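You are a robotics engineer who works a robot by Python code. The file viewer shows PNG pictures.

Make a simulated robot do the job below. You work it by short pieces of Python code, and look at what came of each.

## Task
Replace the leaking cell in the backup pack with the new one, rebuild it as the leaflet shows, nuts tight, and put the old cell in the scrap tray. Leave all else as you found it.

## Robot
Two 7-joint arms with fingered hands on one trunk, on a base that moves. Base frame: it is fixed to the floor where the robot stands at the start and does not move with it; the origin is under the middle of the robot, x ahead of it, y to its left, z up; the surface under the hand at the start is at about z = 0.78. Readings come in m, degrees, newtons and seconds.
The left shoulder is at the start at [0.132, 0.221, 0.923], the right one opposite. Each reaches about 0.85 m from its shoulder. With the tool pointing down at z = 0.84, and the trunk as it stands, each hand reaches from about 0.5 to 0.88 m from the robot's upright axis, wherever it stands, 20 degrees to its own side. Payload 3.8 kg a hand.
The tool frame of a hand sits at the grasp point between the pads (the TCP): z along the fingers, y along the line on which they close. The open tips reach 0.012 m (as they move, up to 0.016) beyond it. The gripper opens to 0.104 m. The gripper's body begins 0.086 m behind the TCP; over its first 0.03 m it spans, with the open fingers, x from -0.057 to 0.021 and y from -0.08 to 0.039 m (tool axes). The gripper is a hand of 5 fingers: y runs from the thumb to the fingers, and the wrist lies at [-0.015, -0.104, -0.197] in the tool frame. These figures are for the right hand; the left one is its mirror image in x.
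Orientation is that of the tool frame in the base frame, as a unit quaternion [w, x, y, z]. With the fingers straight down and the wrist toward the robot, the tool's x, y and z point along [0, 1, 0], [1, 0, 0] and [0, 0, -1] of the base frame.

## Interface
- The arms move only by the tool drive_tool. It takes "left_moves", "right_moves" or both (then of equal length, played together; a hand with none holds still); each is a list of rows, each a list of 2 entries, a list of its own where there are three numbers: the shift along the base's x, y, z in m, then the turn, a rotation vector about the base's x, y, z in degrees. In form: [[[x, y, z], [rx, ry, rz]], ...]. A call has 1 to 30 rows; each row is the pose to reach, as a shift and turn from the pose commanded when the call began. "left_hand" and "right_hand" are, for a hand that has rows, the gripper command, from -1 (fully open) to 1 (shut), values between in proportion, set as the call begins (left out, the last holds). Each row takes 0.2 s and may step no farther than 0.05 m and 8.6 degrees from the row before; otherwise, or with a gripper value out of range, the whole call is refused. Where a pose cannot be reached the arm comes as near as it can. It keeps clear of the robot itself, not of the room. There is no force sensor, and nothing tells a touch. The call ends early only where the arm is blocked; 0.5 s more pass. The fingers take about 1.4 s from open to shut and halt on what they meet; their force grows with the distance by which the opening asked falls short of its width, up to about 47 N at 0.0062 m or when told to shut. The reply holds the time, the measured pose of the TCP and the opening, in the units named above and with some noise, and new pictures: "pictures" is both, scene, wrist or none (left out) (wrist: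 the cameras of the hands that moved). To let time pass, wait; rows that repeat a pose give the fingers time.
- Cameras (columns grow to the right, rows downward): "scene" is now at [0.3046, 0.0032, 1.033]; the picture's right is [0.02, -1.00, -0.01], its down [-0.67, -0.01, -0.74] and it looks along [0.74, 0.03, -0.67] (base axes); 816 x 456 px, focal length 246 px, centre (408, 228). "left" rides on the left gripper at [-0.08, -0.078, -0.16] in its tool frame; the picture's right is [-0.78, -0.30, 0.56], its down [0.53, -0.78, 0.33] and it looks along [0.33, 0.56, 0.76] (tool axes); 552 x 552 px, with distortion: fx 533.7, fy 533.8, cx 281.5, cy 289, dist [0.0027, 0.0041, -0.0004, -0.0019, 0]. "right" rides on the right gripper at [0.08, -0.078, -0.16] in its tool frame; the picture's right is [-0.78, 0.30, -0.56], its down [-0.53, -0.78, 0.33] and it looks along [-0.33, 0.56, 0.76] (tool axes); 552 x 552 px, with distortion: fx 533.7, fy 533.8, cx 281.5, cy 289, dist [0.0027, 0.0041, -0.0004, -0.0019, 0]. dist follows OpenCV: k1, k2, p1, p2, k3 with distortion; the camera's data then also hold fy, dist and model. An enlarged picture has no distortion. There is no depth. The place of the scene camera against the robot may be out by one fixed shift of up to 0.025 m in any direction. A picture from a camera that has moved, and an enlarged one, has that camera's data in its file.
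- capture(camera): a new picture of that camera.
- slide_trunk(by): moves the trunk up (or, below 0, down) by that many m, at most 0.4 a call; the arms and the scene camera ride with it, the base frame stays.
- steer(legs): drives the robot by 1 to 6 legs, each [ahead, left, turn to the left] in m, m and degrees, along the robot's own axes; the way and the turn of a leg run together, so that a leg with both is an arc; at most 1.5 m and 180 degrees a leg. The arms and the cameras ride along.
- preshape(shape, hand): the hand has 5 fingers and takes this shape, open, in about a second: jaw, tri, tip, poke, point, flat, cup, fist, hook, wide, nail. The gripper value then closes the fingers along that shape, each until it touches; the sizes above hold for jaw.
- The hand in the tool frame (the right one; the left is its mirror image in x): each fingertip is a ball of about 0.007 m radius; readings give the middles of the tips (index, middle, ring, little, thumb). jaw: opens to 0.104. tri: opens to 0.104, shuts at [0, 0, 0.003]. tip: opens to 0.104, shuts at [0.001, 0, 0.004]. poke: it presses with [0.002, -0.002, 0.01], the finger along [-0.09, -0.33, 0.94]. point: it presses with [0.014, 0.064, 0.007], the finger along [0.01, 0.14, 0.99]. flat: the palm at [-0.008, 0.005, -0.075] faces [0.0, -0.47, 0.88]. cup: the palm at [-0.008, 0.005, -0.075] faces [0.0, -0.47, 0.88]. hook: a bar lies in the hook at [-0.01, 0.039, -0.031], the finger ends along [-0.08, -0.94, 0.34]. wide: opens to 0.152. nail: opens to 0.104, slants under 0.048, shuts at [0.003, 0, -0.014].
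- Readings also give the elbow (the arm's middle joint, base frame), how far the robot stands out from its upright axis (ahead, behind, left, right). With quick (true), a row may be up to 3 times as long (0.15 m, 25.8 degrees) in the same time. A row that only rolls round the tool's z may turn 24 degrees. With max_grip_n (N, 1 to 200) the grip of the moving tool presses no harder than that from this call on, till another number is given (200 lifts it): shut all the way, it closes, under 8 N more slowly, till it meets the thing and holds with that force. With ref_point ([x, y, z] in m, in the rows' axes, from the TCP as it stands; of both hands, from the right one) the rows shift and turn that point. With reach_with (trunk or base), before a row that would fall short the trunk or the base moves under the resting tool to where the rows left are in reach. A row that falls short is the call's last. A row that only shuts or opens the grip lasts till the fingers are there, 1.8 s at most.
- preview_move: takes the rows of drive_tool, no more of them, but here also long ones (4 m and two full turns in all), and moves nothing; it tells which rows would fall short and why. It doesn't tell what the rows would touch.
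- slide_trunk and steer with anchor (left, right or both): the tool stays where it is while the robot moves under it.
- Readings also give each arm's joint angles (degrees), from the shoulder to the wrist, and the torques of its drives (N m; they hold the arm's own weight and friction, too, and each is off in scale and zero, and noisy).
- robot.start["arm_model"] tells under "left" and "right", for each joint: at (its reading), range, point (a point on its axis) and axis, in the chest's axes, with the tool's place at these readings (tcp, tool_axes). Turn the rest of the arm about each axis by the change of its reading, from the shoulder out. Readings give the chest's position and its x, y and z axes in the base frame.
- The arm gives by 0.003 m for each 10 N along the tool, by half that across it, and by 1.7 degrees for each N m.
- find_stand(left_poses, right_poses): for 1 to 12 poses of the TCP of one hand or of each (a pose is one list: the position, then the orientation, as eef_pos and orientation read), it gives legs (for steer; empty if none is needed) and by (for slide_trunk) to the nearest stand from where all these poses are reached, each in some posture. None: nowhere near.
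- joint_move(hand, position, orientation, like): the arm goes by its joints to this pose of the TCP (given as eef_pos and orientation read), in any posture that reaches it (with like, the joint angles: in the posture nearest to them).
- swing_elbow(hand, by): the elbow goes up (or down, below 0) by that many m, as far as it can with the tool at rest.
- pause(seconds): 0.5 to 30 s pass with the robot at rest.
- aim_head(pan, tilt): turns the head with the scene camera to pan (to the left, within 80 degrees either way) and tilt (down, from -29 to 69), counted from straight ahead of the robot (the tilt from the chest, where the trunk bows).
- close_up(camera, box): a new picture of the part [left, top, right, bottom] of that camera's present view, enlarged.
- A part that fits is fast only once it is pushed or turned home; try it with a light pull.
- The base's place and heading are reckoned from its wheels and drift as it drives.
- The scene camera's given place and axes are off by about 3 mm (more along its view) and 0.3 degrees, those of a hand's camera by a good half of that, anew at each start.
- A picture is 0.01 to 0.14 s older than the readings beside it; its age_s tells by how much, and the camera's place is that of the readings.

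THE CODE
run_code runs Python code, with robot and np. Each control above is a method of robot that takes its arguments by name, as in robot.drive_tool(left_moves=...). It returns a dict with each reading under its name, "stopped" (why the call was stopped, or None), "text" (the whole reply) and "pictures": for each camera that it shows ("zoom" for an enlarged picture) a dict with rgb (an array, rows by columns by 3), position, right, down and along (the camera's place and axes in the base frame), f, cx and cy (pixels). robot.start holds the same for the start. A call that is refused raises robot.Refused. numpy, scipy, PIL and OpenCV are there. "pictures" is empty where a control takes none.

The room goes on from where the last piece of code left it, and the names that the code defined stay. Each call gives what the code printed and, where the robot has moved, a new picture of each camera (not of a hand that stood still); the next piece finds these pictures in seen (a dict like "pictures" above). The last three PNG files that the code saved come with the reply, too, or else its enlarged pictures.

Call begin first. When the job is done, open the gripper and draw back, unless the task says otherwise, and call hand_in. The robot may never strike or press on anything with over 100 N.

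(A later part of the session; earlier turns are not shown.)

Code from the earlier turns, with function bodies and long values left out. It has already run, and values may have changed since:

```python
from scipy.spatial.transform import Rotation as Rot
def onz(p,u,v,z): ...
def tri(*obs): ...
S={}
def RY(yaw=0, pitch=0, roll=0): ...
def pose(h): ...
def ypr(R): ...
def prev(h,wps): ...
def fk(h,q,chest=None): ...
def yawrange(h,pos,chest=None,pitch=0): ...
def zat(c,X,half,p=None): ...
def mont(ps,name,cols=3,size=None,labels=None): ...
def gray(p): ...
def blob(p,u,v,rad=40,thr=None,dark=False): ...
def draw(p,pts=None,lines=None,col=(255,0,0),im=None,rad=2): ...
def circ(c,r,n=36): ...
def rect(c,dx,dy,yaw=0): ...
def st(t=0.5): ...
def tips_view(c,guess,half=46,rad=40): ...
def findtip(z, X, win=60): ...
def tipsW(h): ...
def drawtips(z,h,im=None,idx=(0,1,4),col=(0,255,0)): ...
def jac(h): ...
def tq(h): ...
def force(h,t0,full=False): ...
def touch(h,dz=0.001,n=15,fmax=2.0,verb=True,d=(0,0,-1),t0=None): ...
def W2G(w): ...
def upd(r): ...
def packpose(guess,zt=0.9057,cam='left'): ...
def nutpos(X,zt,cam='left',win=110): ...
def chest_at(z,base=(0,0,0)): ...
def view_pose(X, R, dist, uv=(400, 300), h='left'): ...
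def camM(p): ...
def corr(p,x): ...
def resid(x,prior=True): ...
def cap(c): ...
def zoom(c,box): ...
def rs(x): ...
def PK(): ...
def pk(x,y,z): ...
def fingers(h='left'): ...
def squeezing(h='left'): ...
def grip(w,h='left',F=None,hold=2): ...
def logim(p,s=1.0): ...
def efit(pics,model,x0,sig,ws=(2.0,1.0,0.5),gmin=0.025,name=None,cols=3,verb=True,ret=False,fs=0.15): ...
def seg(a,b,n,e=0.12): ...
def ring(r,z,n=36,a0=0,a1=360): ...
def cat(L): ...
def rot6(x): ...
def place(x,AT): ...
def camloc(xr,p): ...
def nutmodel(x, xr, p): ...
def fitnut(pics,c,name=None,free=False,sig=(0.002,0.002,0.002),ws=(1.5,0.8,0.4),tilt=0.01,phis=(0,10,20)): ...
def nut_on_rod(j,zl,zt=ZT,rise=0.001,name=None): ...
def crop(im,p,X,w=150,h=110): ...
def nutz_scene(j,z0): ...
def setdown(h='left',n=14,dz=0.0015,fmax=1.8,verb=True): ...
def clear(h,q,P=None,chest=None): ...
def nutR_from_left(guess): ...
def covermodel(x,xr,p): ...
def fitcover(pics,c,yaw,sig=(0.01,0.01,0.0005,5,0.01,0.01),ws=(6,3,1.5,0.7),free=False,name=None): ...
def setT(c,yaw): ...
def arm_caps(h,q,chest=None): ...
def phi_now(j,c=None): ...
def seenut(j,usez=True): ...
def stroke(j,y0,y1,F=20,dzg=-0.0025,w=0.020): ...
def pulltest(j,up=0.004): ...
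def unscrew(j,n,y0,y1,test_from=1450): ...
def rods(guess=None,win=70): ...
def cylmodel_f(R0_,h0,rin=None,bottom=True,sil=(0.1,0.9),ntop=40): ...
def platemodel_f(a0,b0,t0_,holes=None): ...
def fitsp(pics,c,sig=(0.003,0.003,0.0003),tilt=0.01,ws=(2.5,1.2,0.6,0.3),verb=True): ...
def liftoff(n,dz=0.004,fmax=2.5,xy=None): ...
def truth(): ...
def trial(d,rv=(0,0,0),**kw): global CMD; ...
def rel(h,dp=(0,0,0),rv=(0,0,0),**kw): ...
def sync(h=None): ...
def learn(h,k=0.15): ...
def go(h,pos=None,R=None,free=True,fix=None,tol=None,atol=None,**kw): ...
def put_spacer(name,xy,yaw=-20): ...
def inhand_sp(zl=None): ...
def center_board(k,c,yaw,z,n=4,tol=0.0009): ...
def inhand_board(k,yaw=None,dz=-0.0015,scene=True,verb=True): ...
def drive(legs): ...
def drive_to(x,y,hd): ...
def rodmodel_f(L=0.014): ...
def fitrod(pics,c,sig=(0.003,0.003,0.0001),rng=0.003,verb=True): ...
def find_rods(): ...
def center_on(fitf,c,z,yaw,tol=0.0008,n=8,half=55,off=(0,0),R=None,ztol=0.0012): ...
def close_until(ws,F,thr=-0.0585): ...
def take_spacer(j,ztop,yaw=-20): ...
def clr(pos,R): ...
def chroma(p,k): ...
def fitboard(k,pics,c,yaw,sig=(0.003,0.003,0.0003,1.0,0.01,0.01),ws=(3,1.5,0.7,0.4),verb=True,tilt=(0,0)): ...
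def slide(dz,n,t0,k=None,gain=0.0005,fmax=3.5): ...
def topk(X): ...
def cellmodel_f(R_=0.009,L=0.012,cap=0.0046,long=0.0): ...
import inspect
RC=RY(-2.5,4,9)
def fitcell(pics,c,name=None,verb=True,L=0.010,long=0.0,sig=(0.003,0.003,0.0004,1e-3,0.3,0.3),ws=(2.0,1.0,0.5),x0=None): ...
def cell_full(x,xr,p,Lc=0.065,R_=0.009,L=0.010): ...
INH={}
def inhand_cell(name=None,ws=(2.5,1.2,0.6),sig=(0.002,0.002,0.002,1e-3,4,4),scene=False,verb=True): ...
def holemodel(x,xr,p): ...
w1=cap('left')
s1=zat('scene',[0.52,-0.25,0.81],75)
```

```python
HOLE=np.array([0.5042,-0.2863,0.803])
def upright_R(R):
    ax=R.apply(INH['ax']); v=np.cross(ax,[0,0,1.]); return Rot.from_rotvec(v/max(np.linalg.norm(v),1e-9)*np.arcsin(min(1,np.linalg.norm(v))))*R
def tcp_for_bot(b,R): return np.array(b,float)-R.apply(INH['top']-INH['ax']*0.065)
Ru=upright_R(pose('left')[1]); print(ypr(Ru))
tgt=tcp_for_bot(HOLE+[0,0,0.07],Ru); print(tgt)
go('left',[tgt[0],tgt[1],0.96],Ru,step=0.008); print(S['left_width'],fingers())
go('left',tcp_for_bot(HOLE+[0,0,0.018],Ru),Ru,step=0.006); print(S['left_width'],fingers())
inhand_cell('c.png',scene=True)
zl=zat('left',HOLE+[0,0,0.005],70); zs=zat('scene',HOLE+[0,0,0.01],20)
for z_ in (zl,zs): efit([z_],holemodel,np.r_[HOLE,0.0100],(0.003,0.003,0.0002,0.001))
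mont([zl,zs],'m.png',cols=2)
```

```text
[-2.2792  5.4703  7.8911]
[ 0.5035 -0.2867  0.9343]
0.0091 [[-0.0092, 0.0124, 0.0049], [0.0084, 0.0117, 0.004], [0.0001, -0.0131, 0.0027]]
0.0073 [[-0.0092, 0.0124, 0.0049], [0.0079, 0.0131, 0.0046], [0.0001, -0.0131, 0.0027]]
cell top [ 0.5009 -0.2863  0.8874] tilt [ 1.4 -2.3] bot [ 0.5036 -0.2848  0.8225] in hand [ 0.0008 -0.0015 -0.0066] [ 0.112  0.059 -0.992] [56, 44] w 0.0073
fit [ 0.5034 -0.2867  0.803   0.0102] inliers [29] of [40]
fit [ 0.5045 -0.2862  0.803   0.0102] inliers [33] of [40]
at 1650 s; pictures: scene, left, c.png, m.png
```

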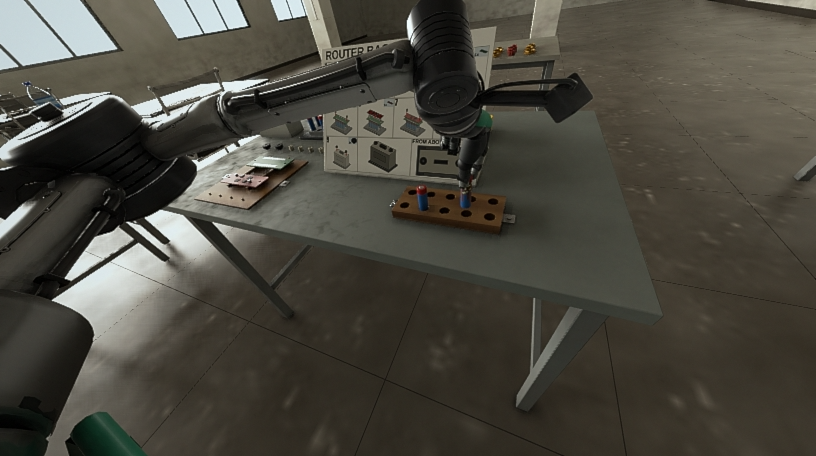

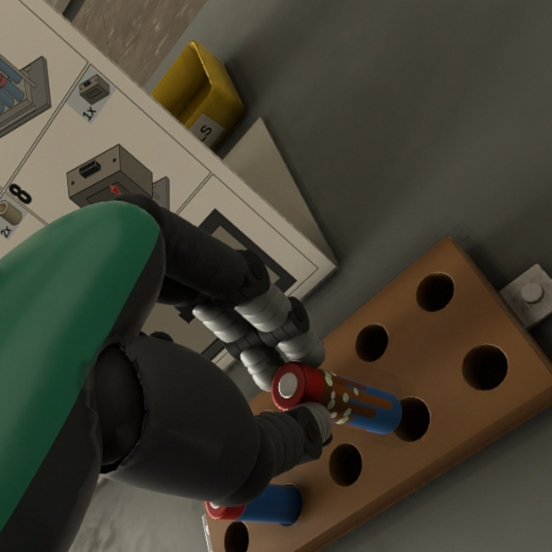

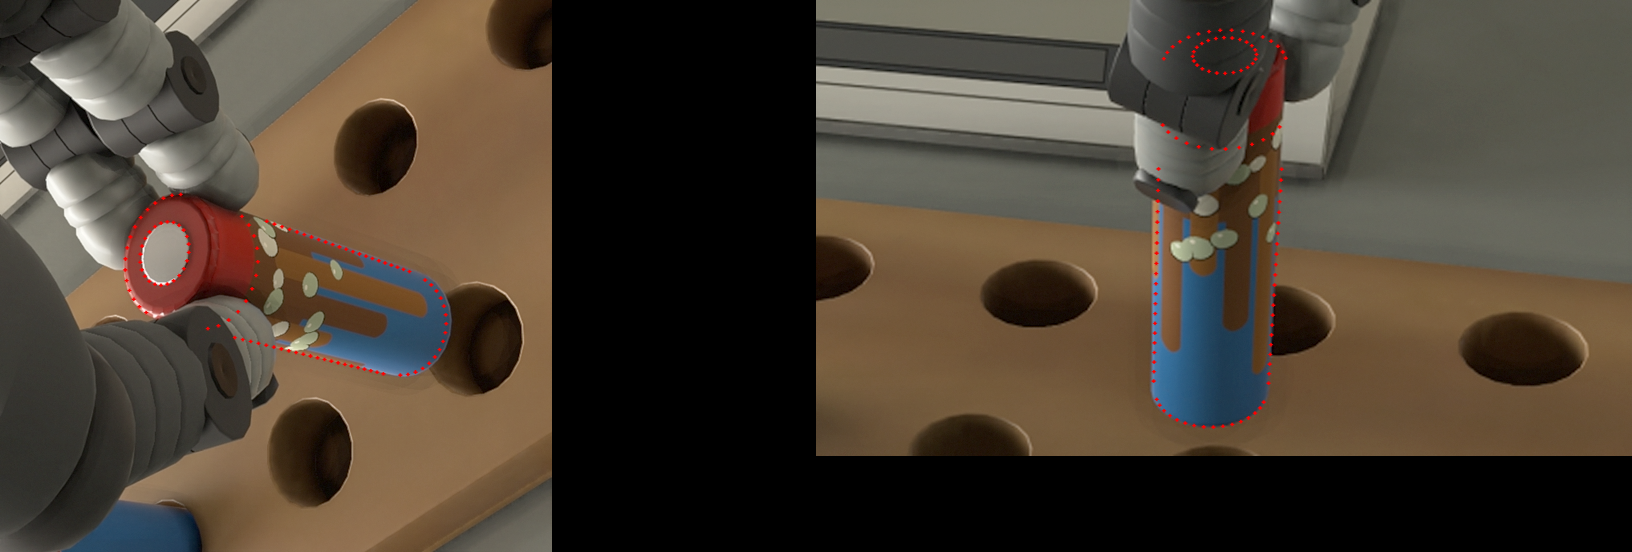

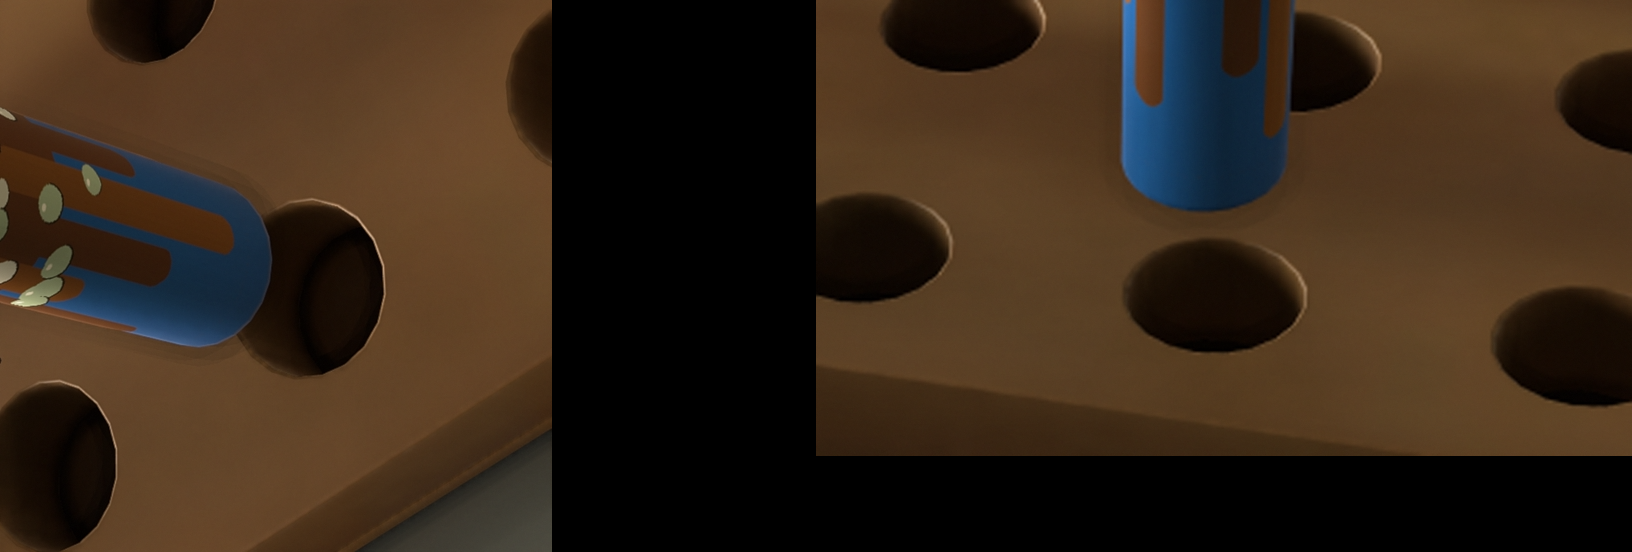

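```python
def cell_low(x,xr,p,R_=0.009,top=0.040):
    c=camloc(xr,p); a=np.degrees(np.arctan2(c[1],c[0]))
    Ls=[ring(R_-0.0002,0.0006,24,a-78,a+84)]
    for s in(-88,88):
        v=R_*np.array([np.cos(np.radians(a+s)),np.sin(np.radians(a+s)),0]); Ls.append(seg(v+[0,0,0.003],v+[0,0,top],20,0))
    return place(x,cat(Ls))
def cell_vs_hole(H,r,name=None,hs=24,hl=85):
    st(); p,R=pose('left'); b=p+R.apply(INH['top']-INH['ax']*0.065); ax=R.apply(INH['ax'])
    pics=[zat('left',H+[0,0,0.018],hl),zat('scene',H+[0,0,0.02],hs)]; hi=[]
    for z_ in pics:
        x,_,inl=efit([z_],holemodel,np.r_[H,r],(0.003,0.003,1e-5,1e-5),ret=True,verb=False,ws=(2.5,1.2,0.6)); hi.append(((x[:2]-H[:2])*1000).round(1).tolist()+inl); z_['position']=np.array(z_['position'])-(x[:3]-H)
    x0=np.r_[b,0,np.degrees(np.arctan2(-ax[1],ax[2])),np.degrees(np.arcsin(ax[0]))]
    x,ims,inl=efit(pics,cell_low,x0,(0.003,0.003,0.003,1e-3,3,3),ws=(3,1.5,0.6),ret=True,verb=False)
    if name: mont([draw(z_,ring(r,0,40)[0]+H,im=im,col=(0,255,0),rad=1) for z_,im in zip(pics,ims)],name,cols=2)
    print('hole shifts',hi,'bottom-hole mm',((x[:3]-H)*1000).round(1),'tilt',x[4:].round(1),inl,'w',S['left_width'],squeezing())
    return x[:3]-H,x
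grip(0.002,F=8); st(); print(S['left_width'],fingers())
rel('left',[0,-0.001,-0.012],step=0.004)
e,x=cell_vs_hole(HOLE,0.0102,'m.png')
```

```text
0.0073 [[-0.0092, 0.0124, 0.0049], [0.0079, 0.0131, 0.0046], [0.0001, -0.0131, 0.0027]]
hole shifts [[0.1, -0.1, 26], [0.3, 0.1, 22]] bottom-hole mm [0.7 2.1 7.2] tilt [ 1.6 -2.2] [33, 48] w 0.0082 -0.0656
at 1653 s; pictures: scene, left, m.png
```

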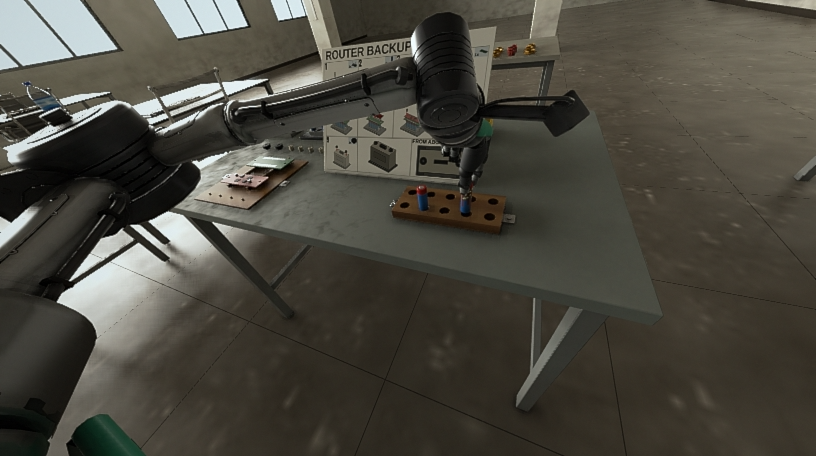

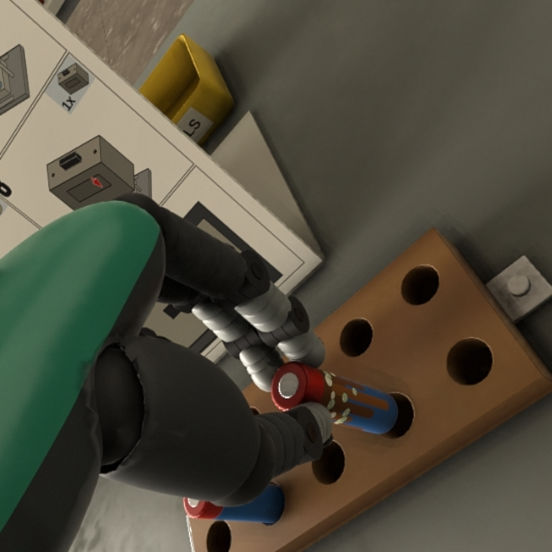

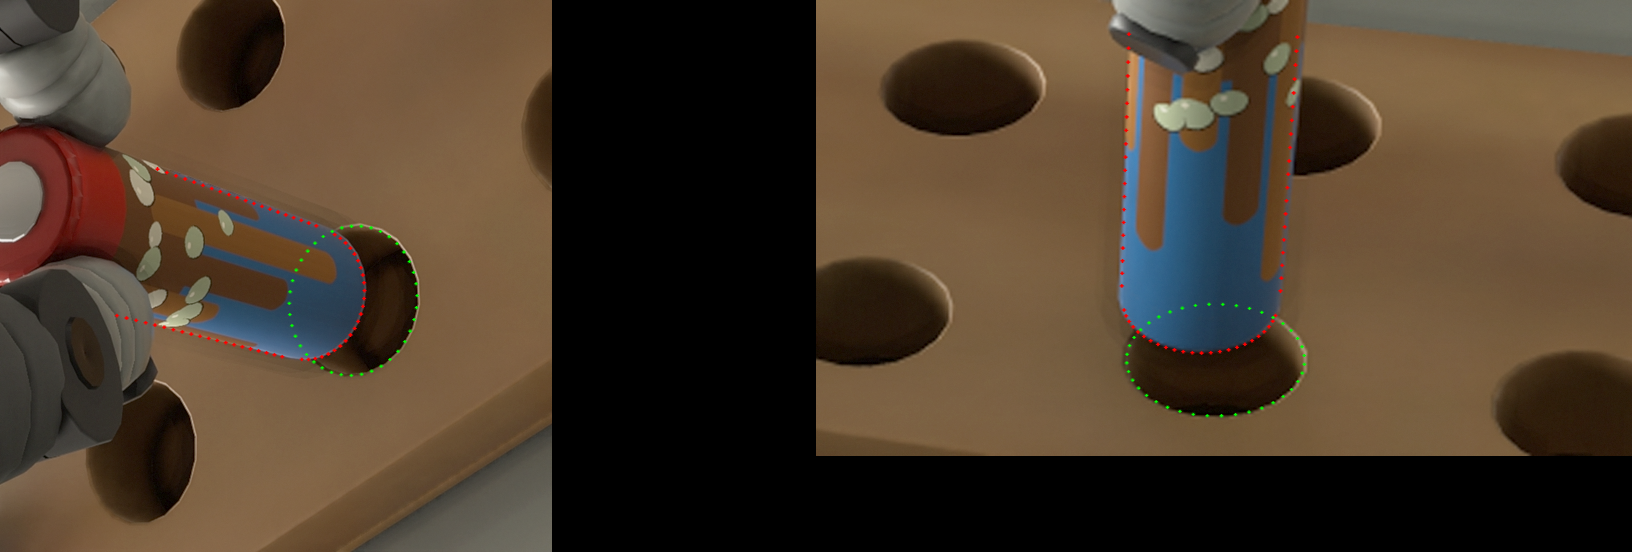

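```python
for i in range(5):
    dz=-(e[2]-0.0025)
    rel('left',[-e[0]*0.8,-e[1]*0.8,dz],step=0.004,hold=1)
    e,x=cell_vs_hole(HOLE,0.0102,'m.png')
    if np.linalg.norm(e[:2])<0.0007: break
st(); t1=tq('left')
for i in range(4):
    rel('left',[0,0,-0.002],step=0.004,hold=1); F=force('left',t1); print(S['left_eef_pos'],S['left_width'],F.round(1))
    if np.linalg.norm(F)>1.5: break
mont([zat('left',HOLE+[0,0,0.018],85),zat('scene',HOLE+[0,0,0.02],24)],'m2.png',cols=2)
```

```text
hole shifts [[-0.2, 0.2, 25], [0.2, 0.2, 19]] bottom-hole mm [ 1.3 -0.1  3.1] tilt [ 1.4 -2.3] [39, 50] w 0.0082 -0.0656
hole shifts [[-1.4, -0.2, 20], [0.2, 0.0, 21]] bottom-hole mm [-2.  -0.9  2.3] tilt [-0.5 -0.2] [37, 48] w 0.0082 -0.0656
hole shifts [[1.2, 1.8, 25], [0.2, 0.2, 18]] bottom-hole mm [ 0.3 -0.3  2.6] tilt [-0.3 -0.4] [35, 51] w 0.0082 -0.0656
[0.5027, -0.286, 0.8633] 0.0081 [-0.6  0.1  0.6]
[0.5028, -0.2881, 0.8621] 0.008 [-0.2  0.2 -0.1]
[0.5023, -0.2871, 0.8584] 0.008 [-0.   0.2 -0. ]
[0.5024, -0.2873, 0.8571] 0.008 [-0.   0.1 -0.2]
at 1660 s; pictures: scene, left, m.png, m2.png
```

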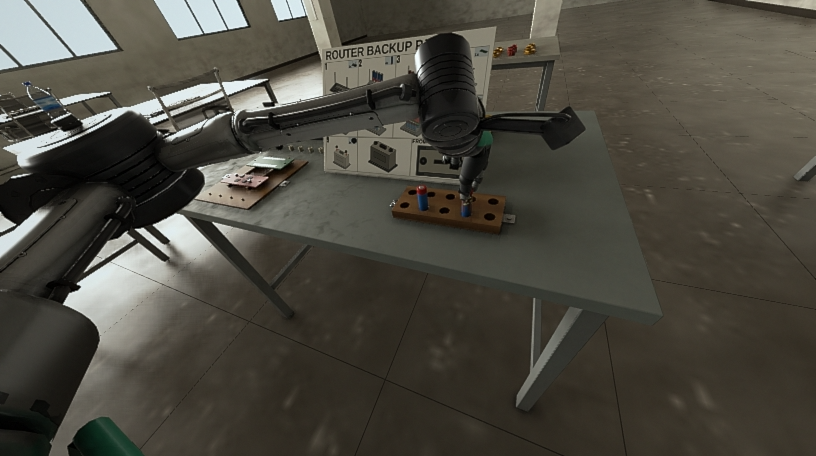

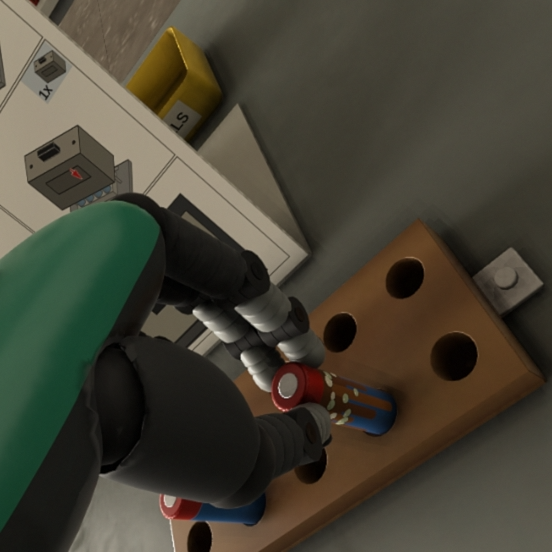

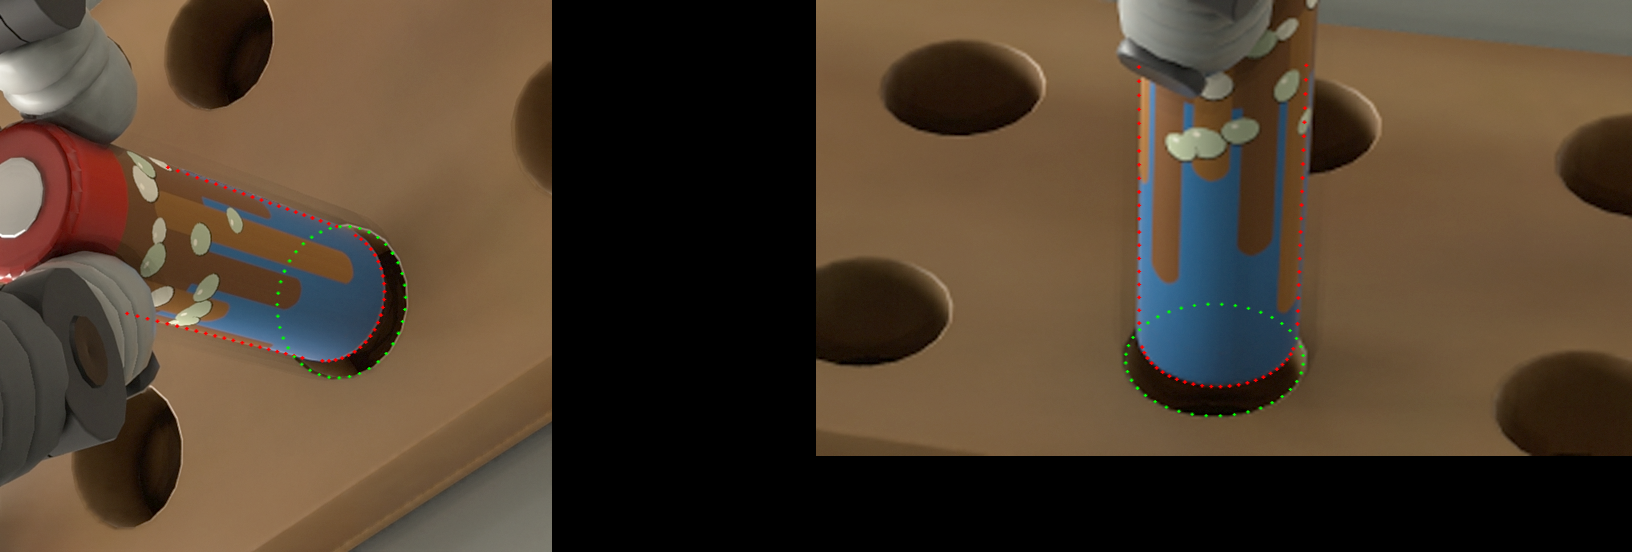

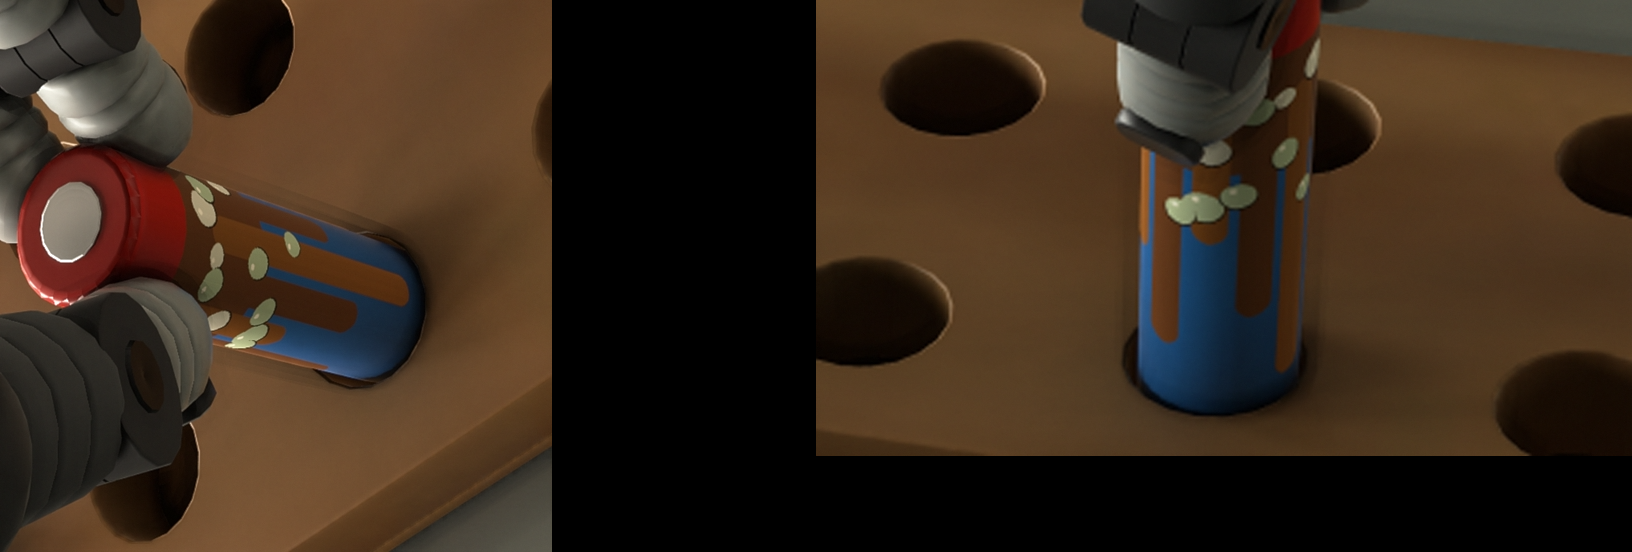

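```python
print(setdown(n=10,dz=0.002,fmax=1.5))
print(pose('left')[0])
grip(0.022,F=8); st(); print(S['left_width'],fingers())
rel('left',[0,0,0.012],step=0.004); rel('left',[0,0,0.03],step=0.008); st()
OLD=np.r_[HOLE[:2],0.852]
o=fitcell([zat('left',OLD-[0,0,0.008],70),zat('scene',OLD-[0,0,0.008],18)],OLD,name='m.png',sig=(0.003,0.003,0.003,1e-3,1,1),ws=(3,1.5,0.6))
```

```text
[0.5027, -0.2876, 0.8548] [-0.8  0.2  0.8]
    [0.5026, -0.2871, 0.8536] [-0.3  0.2  0. ]
    [0.5026, -0.2871, 0.8526] [-0.4  0.2  0.2]
    [0.5029, -0.2866, 0.8498] [-0.6  0.2  0.5]
    [0.504, -0.2863, 0.8473] [ 0.5 -0.3 -0.3]
    [0.5041, -0.2866, 0.8478] [0.3 0.2 2. ]
True
[ 0.5041 -0.2866  0.8478]
0.0213 [[-0.0096, 0.0176, 0.0046], [0.0094, 0.0182, 0.0038], [0.0003, -0.019, 0.0033]]
fit [ 0.5074 -0.2854  0.8495 -0.      1.2597 -1.1948] inliers [61, 15] of [76, 76]
at 1668 s; pictures: scene, left, m.png
```

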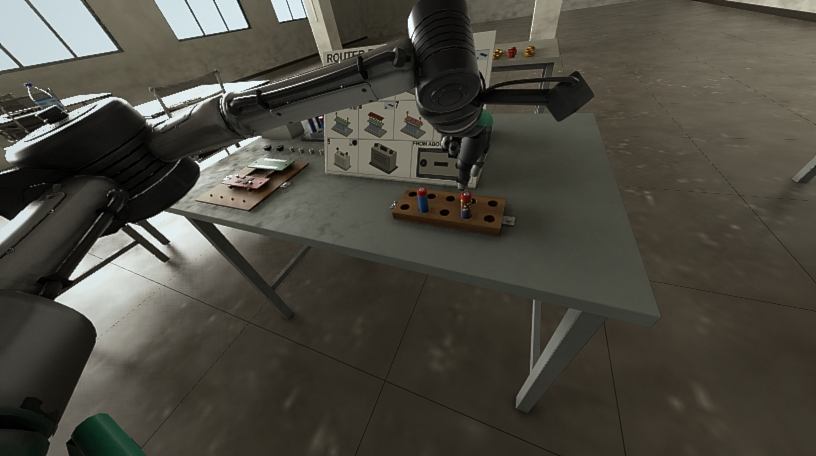

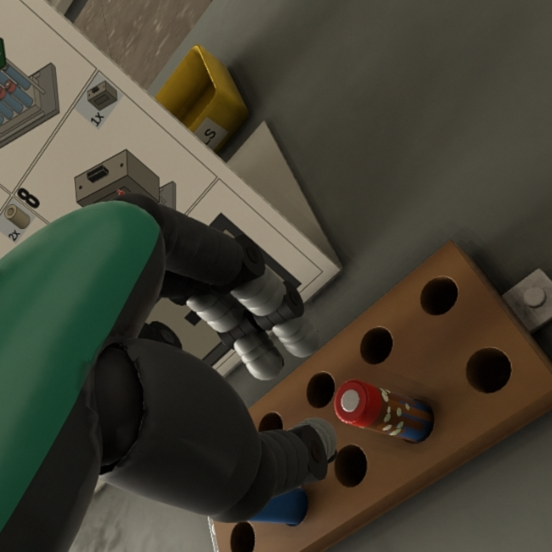

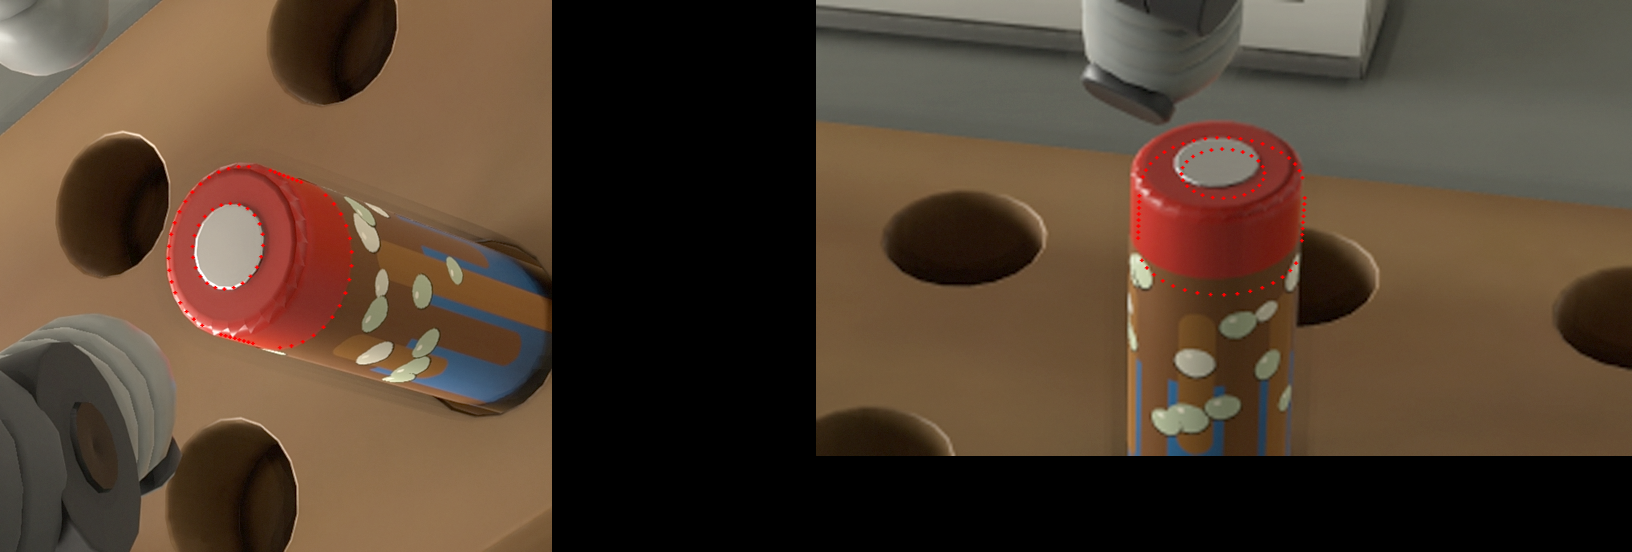

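```python
NEW=np.array([0.5005,-0.2025,0.8515]); RC=RY(-2.0,5,8)
rel('left',[0,0,0.01],step=0.008)
go('left',NEW+[-0.0012,0.0003,0.03],RC,step=0.01)
o=fitcell([zat('left',NEW-[0,0,0.008],70),zat('scene',NEW-[0,0,0.008],18)],NEW,name='m.png',sig=(0.003,0.003,0.003,1e-3,1,1),ws=(3,1.5,0.6))
o=fitcell([zat('left',NEW-[0,0,0.008],70)],NEW,ws=(3,1.5,0.6)); print(pose('left')[0])
mont([zat('left',NEW-[0,0,0.03],130),zat('scene',NEW-[0,0,0.025],30)],'m2.png',cols=2)
```

```text
fit [ 0.5007 -0.203   0.8524 -0.     -0.7108 -0.1017] inliers [56, 14] of [76, 76]
fit [ 0.501  -0.2028  0.8518 -0.     -0.1572 -0.0314] inliers [61] of [76]
[ 0.4981 -0.2008  0.8823]
at 1672 s; pictures: scene, left, m.png, m2.png
```

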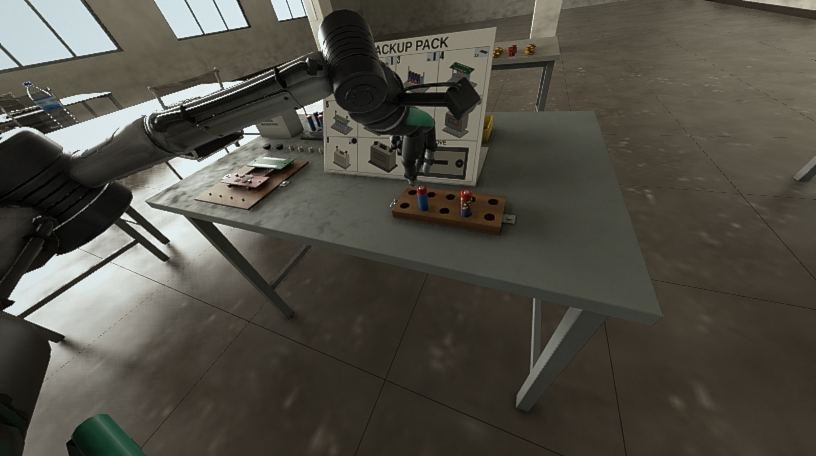

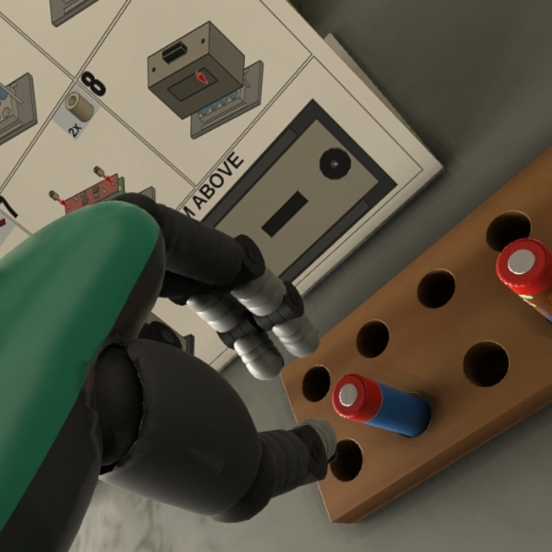

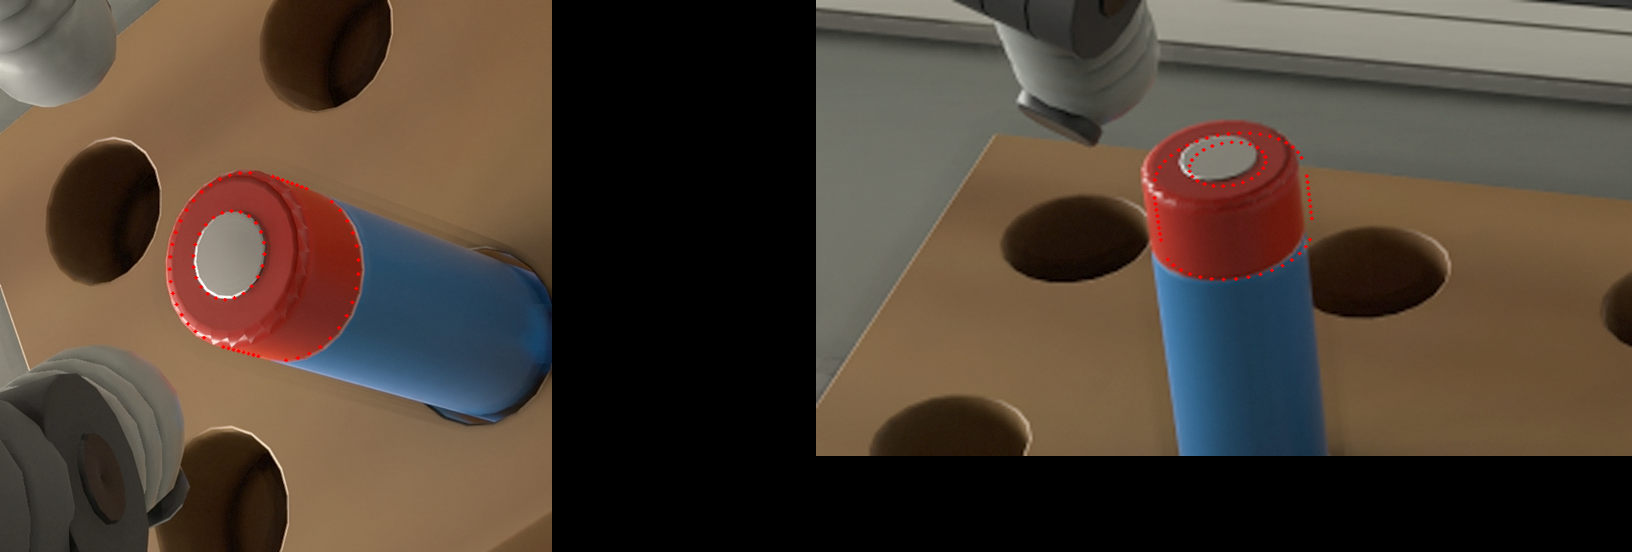

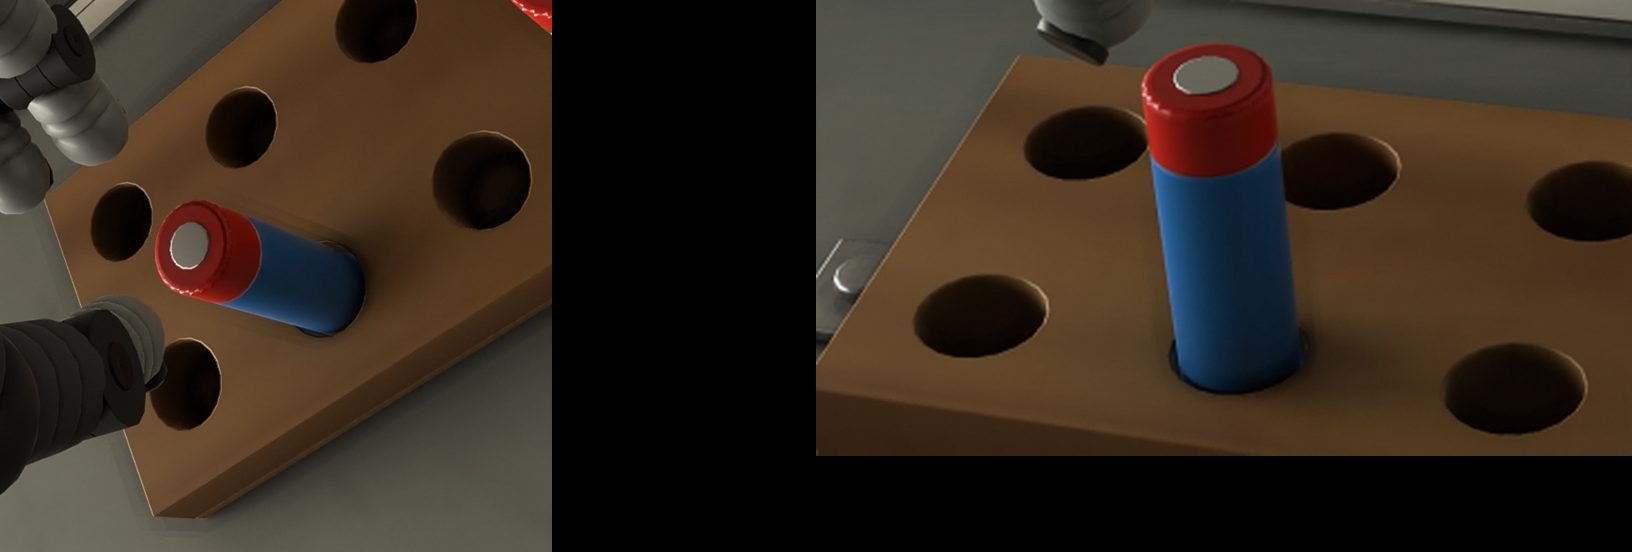

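```python
NEW=np.array([0.501,-0.2027,0.852])
go('left',NEW+[-0.0006,0.0003,0.016],RC,step=0.006)
o=fitcell([zat('left',NEW-[0,0,0.008],70)],NEW); p=pose('left')[0]; e=o[0][:2]+[-0.0006,0.0003]-p[:2]; print(p,e)
st(); t0=tq('left')
rel('left',[e[0]*0.6,e[1]*0.6,-0.007],step=0.004,hold=1); print(S['left_eef_pos'],force('left',t0).round(1))
for i in range(4):
    rel('left',[0,0,-0.0035],step=0.004,hold=1); F=force('left',t0); print(S['left_eef_pos'],F.round(1))
    if np.linalg.norm(F)>2: break
st(); o=fitcell([zat('left',NEW-[0,0,0.008],70)],NEW,name='m.png'); p=pose('left')[0]; print(p, (o[0][:3]-p)*1000)
```

```text
fit [ 0.5022 -0.2023  0.8524 -0.     -0.2441  0.0355] inliers [62] of [76]
[ 0.5006 -0.1993  0.869 ] [ 0.001  -0.0027]
[0.5006, -0.2007, 0.8616] [-0.3  0.1 -0. ]
[0.5004, -0.2015, 0.8575] [ 0.1  0.  -0.1]
[0.5004, -0.2025, 0.8541] [-0.6  0.2  0.3]
[0.5011, -0.2034, 0.8499] [-0.1  0.2 -0.1]
[0.4995, -0.2018, 0.8468] [-0.1  0.2 -0.2]
fit [ 0.5006 -0.203   0.8526 -0.     -0.1989 -0.0561] inliers [57] of [76]
[ 0.4996 -0.2018  0.847 ] [ 1.0164 -1.1555  5.6183]
at 1677 s; pictures: scene, left, m.png
```

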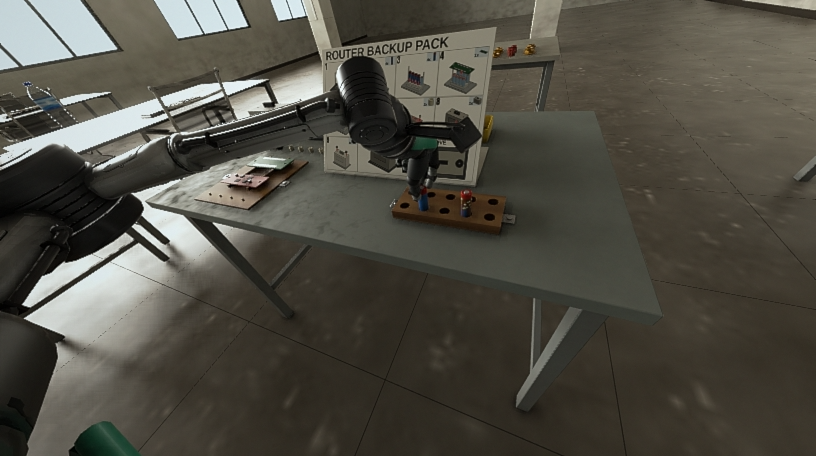

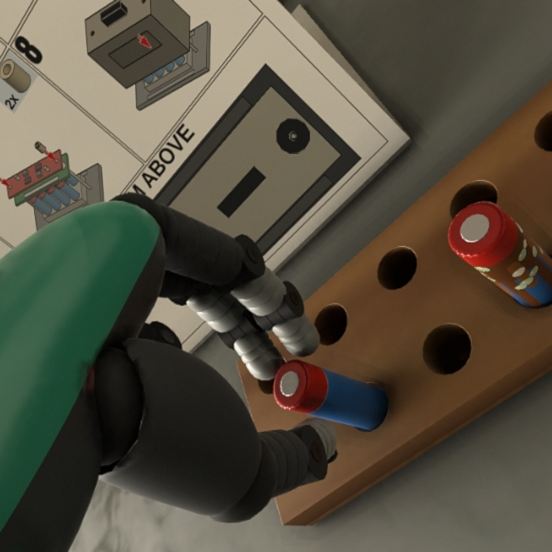

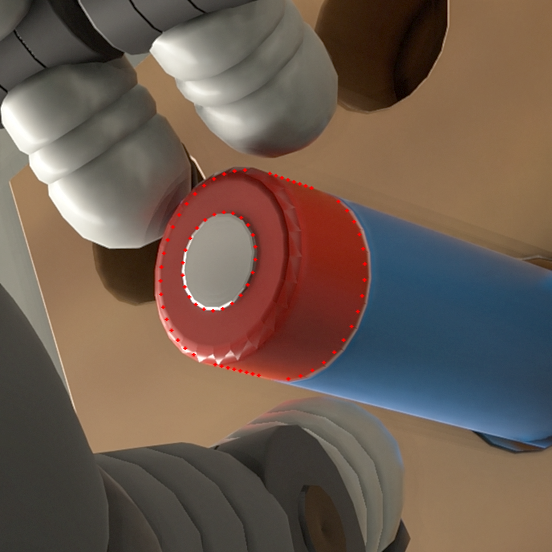

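```python
grip(0.016,F=8); print(close_until([0.012,0.008],8)); grip(0.005,F=8); st(); print(S['left_width'],fingers(),squeezing())
t1=tq('left')
for i in range(5):
    rel('left',[0,0,0.004],step=0.004,hold=1); F=force('left',t1); print(S['left_eef_pos'],S['left_width'],F.round(1),squeezing())
    if np.linalg.norm(F)>4: break
p,R=pose('left'); INH['top']=R.inv().apply([0.0006,-0.0008,0.0056]); INH['ax']=R.inv().apply([0,0,1])
inhand_cell()
rel('left',[0,0,0.06],step=0.006); inhand_cell()
rel('left',[0,0,0.06],step=0.008); inhand_cell('c.png',scene=True); print(fingers())
```

```text
close 0.012 0.0144 [[-0.0086, 0.0141, 0.0037], [0.0081, 0.0136, 0.0031], [-0.0002, -0.0123, 0.002]] -0.0634
True
0.0144 [[-0.0086, 0.0141, 0.0037], [0.0081, 0.0136, 0.0031], [-0.0002, -0.0123, 0.002]] -0.0664
[0.5007, -0.2021, 0.8501] 0.0144 [ 0.2 -0.1 -0.2] -0.0664
[0.5006, -0.2026, 0.8545] 0.0144 [ 0.6 -0.  -0.2] -0.0664
[0.4994, -0.2023, 0.8577] 0.0143 [-0.6  0.1  0.3] -0.0664
[0.5004, -0.2031, 0.8622] 0.0118 [ 0.6  0.1 -0.7] -0.0664
[0.5008, -0.2027, 0.8667] 0.0114 [ 0.6 -0.1 -0.7] -0.0659
cell top [ 0.4994 -0.2051  0.8718] tilt [-0.5 -2.3] bot [ 0.5019 -0.2057  0.8068] in hand [-0.0017 -0.0012 -0.0051] [ 0.148  0.044 -0.988] [97] w 0.0113
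cell top [ 0.4993 -0.2054  0.9323] tilt [-0.2 -2.5] bot [ 0.5021 -0.2056  0.8674] in hand [-0.0022 -0.0013 -0.0053] [ 0.143  0.041 -0.989] [97] w 0.0113
cell top [ 0.4975 -0.2043  0.9934] tilt [ 5.4 -8.4] bot [ 0.5069 -0.1983  0.9294] in hand [-0.0014 -0.0007 -0.0057] [ 0.043 -0.059 -0.997] [30, 41] w 0.0117
[[-0.0086, 0.0141, 0.0037], [0.0084, 0.0109, 0.0042], [0.0, -0.0133, 0.0034]]
at 1691 s; pictures: scene, left, c.png
```

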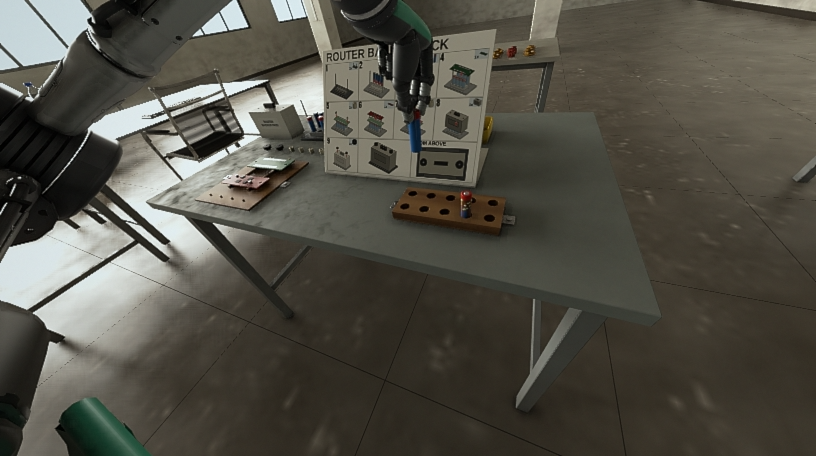

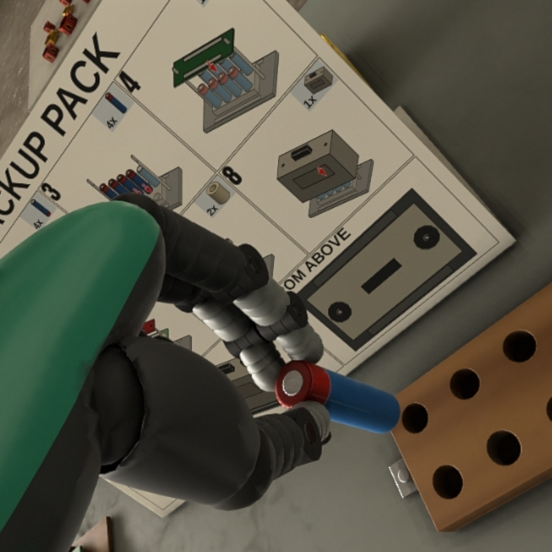

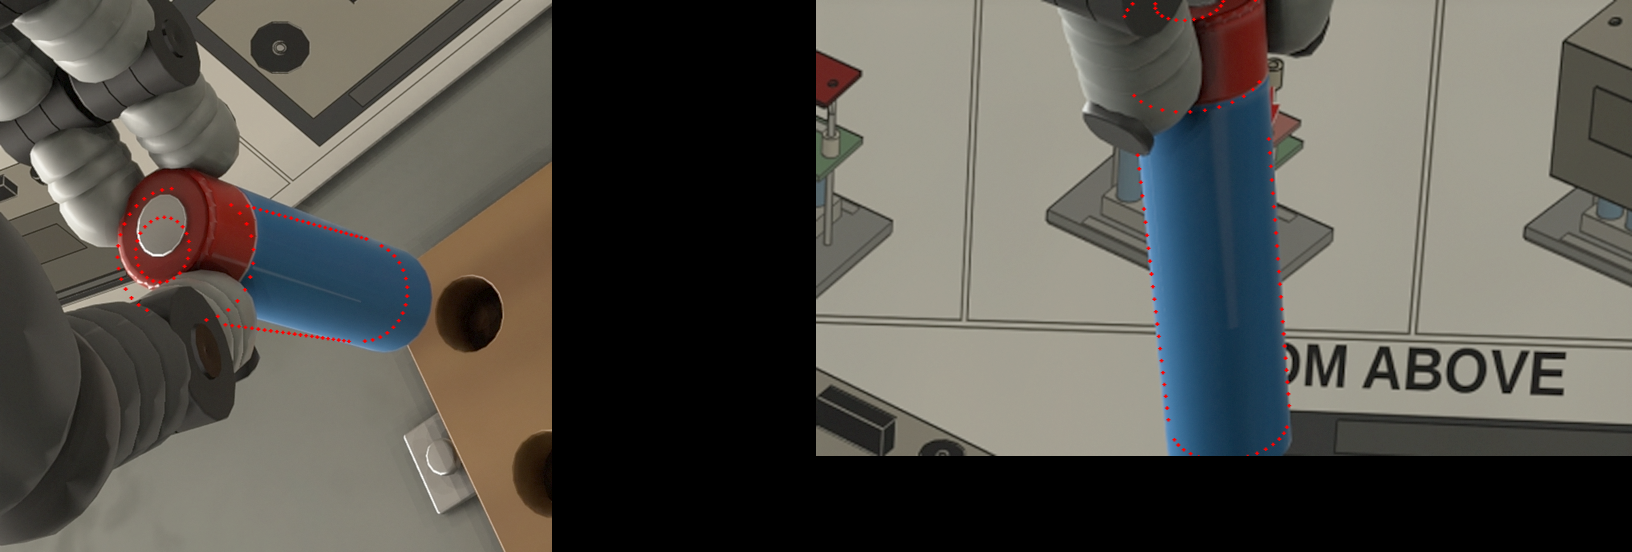

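```python
INH['top']=np.array([-0.0022,-0.0013,-0.0053]); INH['ax']=np.array([0.143,0.041,-0.989]); INH['ax']/=np.linalg.norm(INH['ax'])
inhand_cell(); inhand_cell('c.png'); print(fingers(),squeezing())
drive_to(-0.09,0.05,-0.7); inhand_cell(); print(fingers(),squeezing())
upd(robot.aim_head(pan=30,tilt=10))
```

```text
cell top [ 0.4988 -0.2054  0.9913] tilt [ 3.3 -4.2] bot [ 0.5036 -0.2017  0.9265] in hand [-0.0026  0.0005 -0.0036] [ 0.084  0.014 -0.996] [42] w 0.0117
cell top [ 0.4995 -0.2063  0.9911] tilt [ 5.  -4.2] bot [ 0.5042 -0.2006  0.9265] in hand [-0.0036  0.0012 -0.0036] [ 0.052  0.014 -0.999] [70] w 0.0117
[[-0.0086, 0.0141, 0.0037], [0.0084, 0.0109, 0.0042], [0.0, -0.0133, 0.0034]] -0.0659
base [-0.0879  0.0593 -0.4   ]
cell top [0.4995 0.2583 0.9933] tilt [ 3.4 -2.4] bot [0.5022 0.2621 0.9285] in hand [-0.0036 -0.0008 -0.0062] [ 0.08   0.046 -0.996] [91] w 0.0117
[[-0.0075, 0.0141, 0.0046], [0.0084, 0.0109, 0.0042], [0.0, -0.0133, 0.0034]] -0.0659
at 1697 s; pictures: scene, right, left, c.png
```

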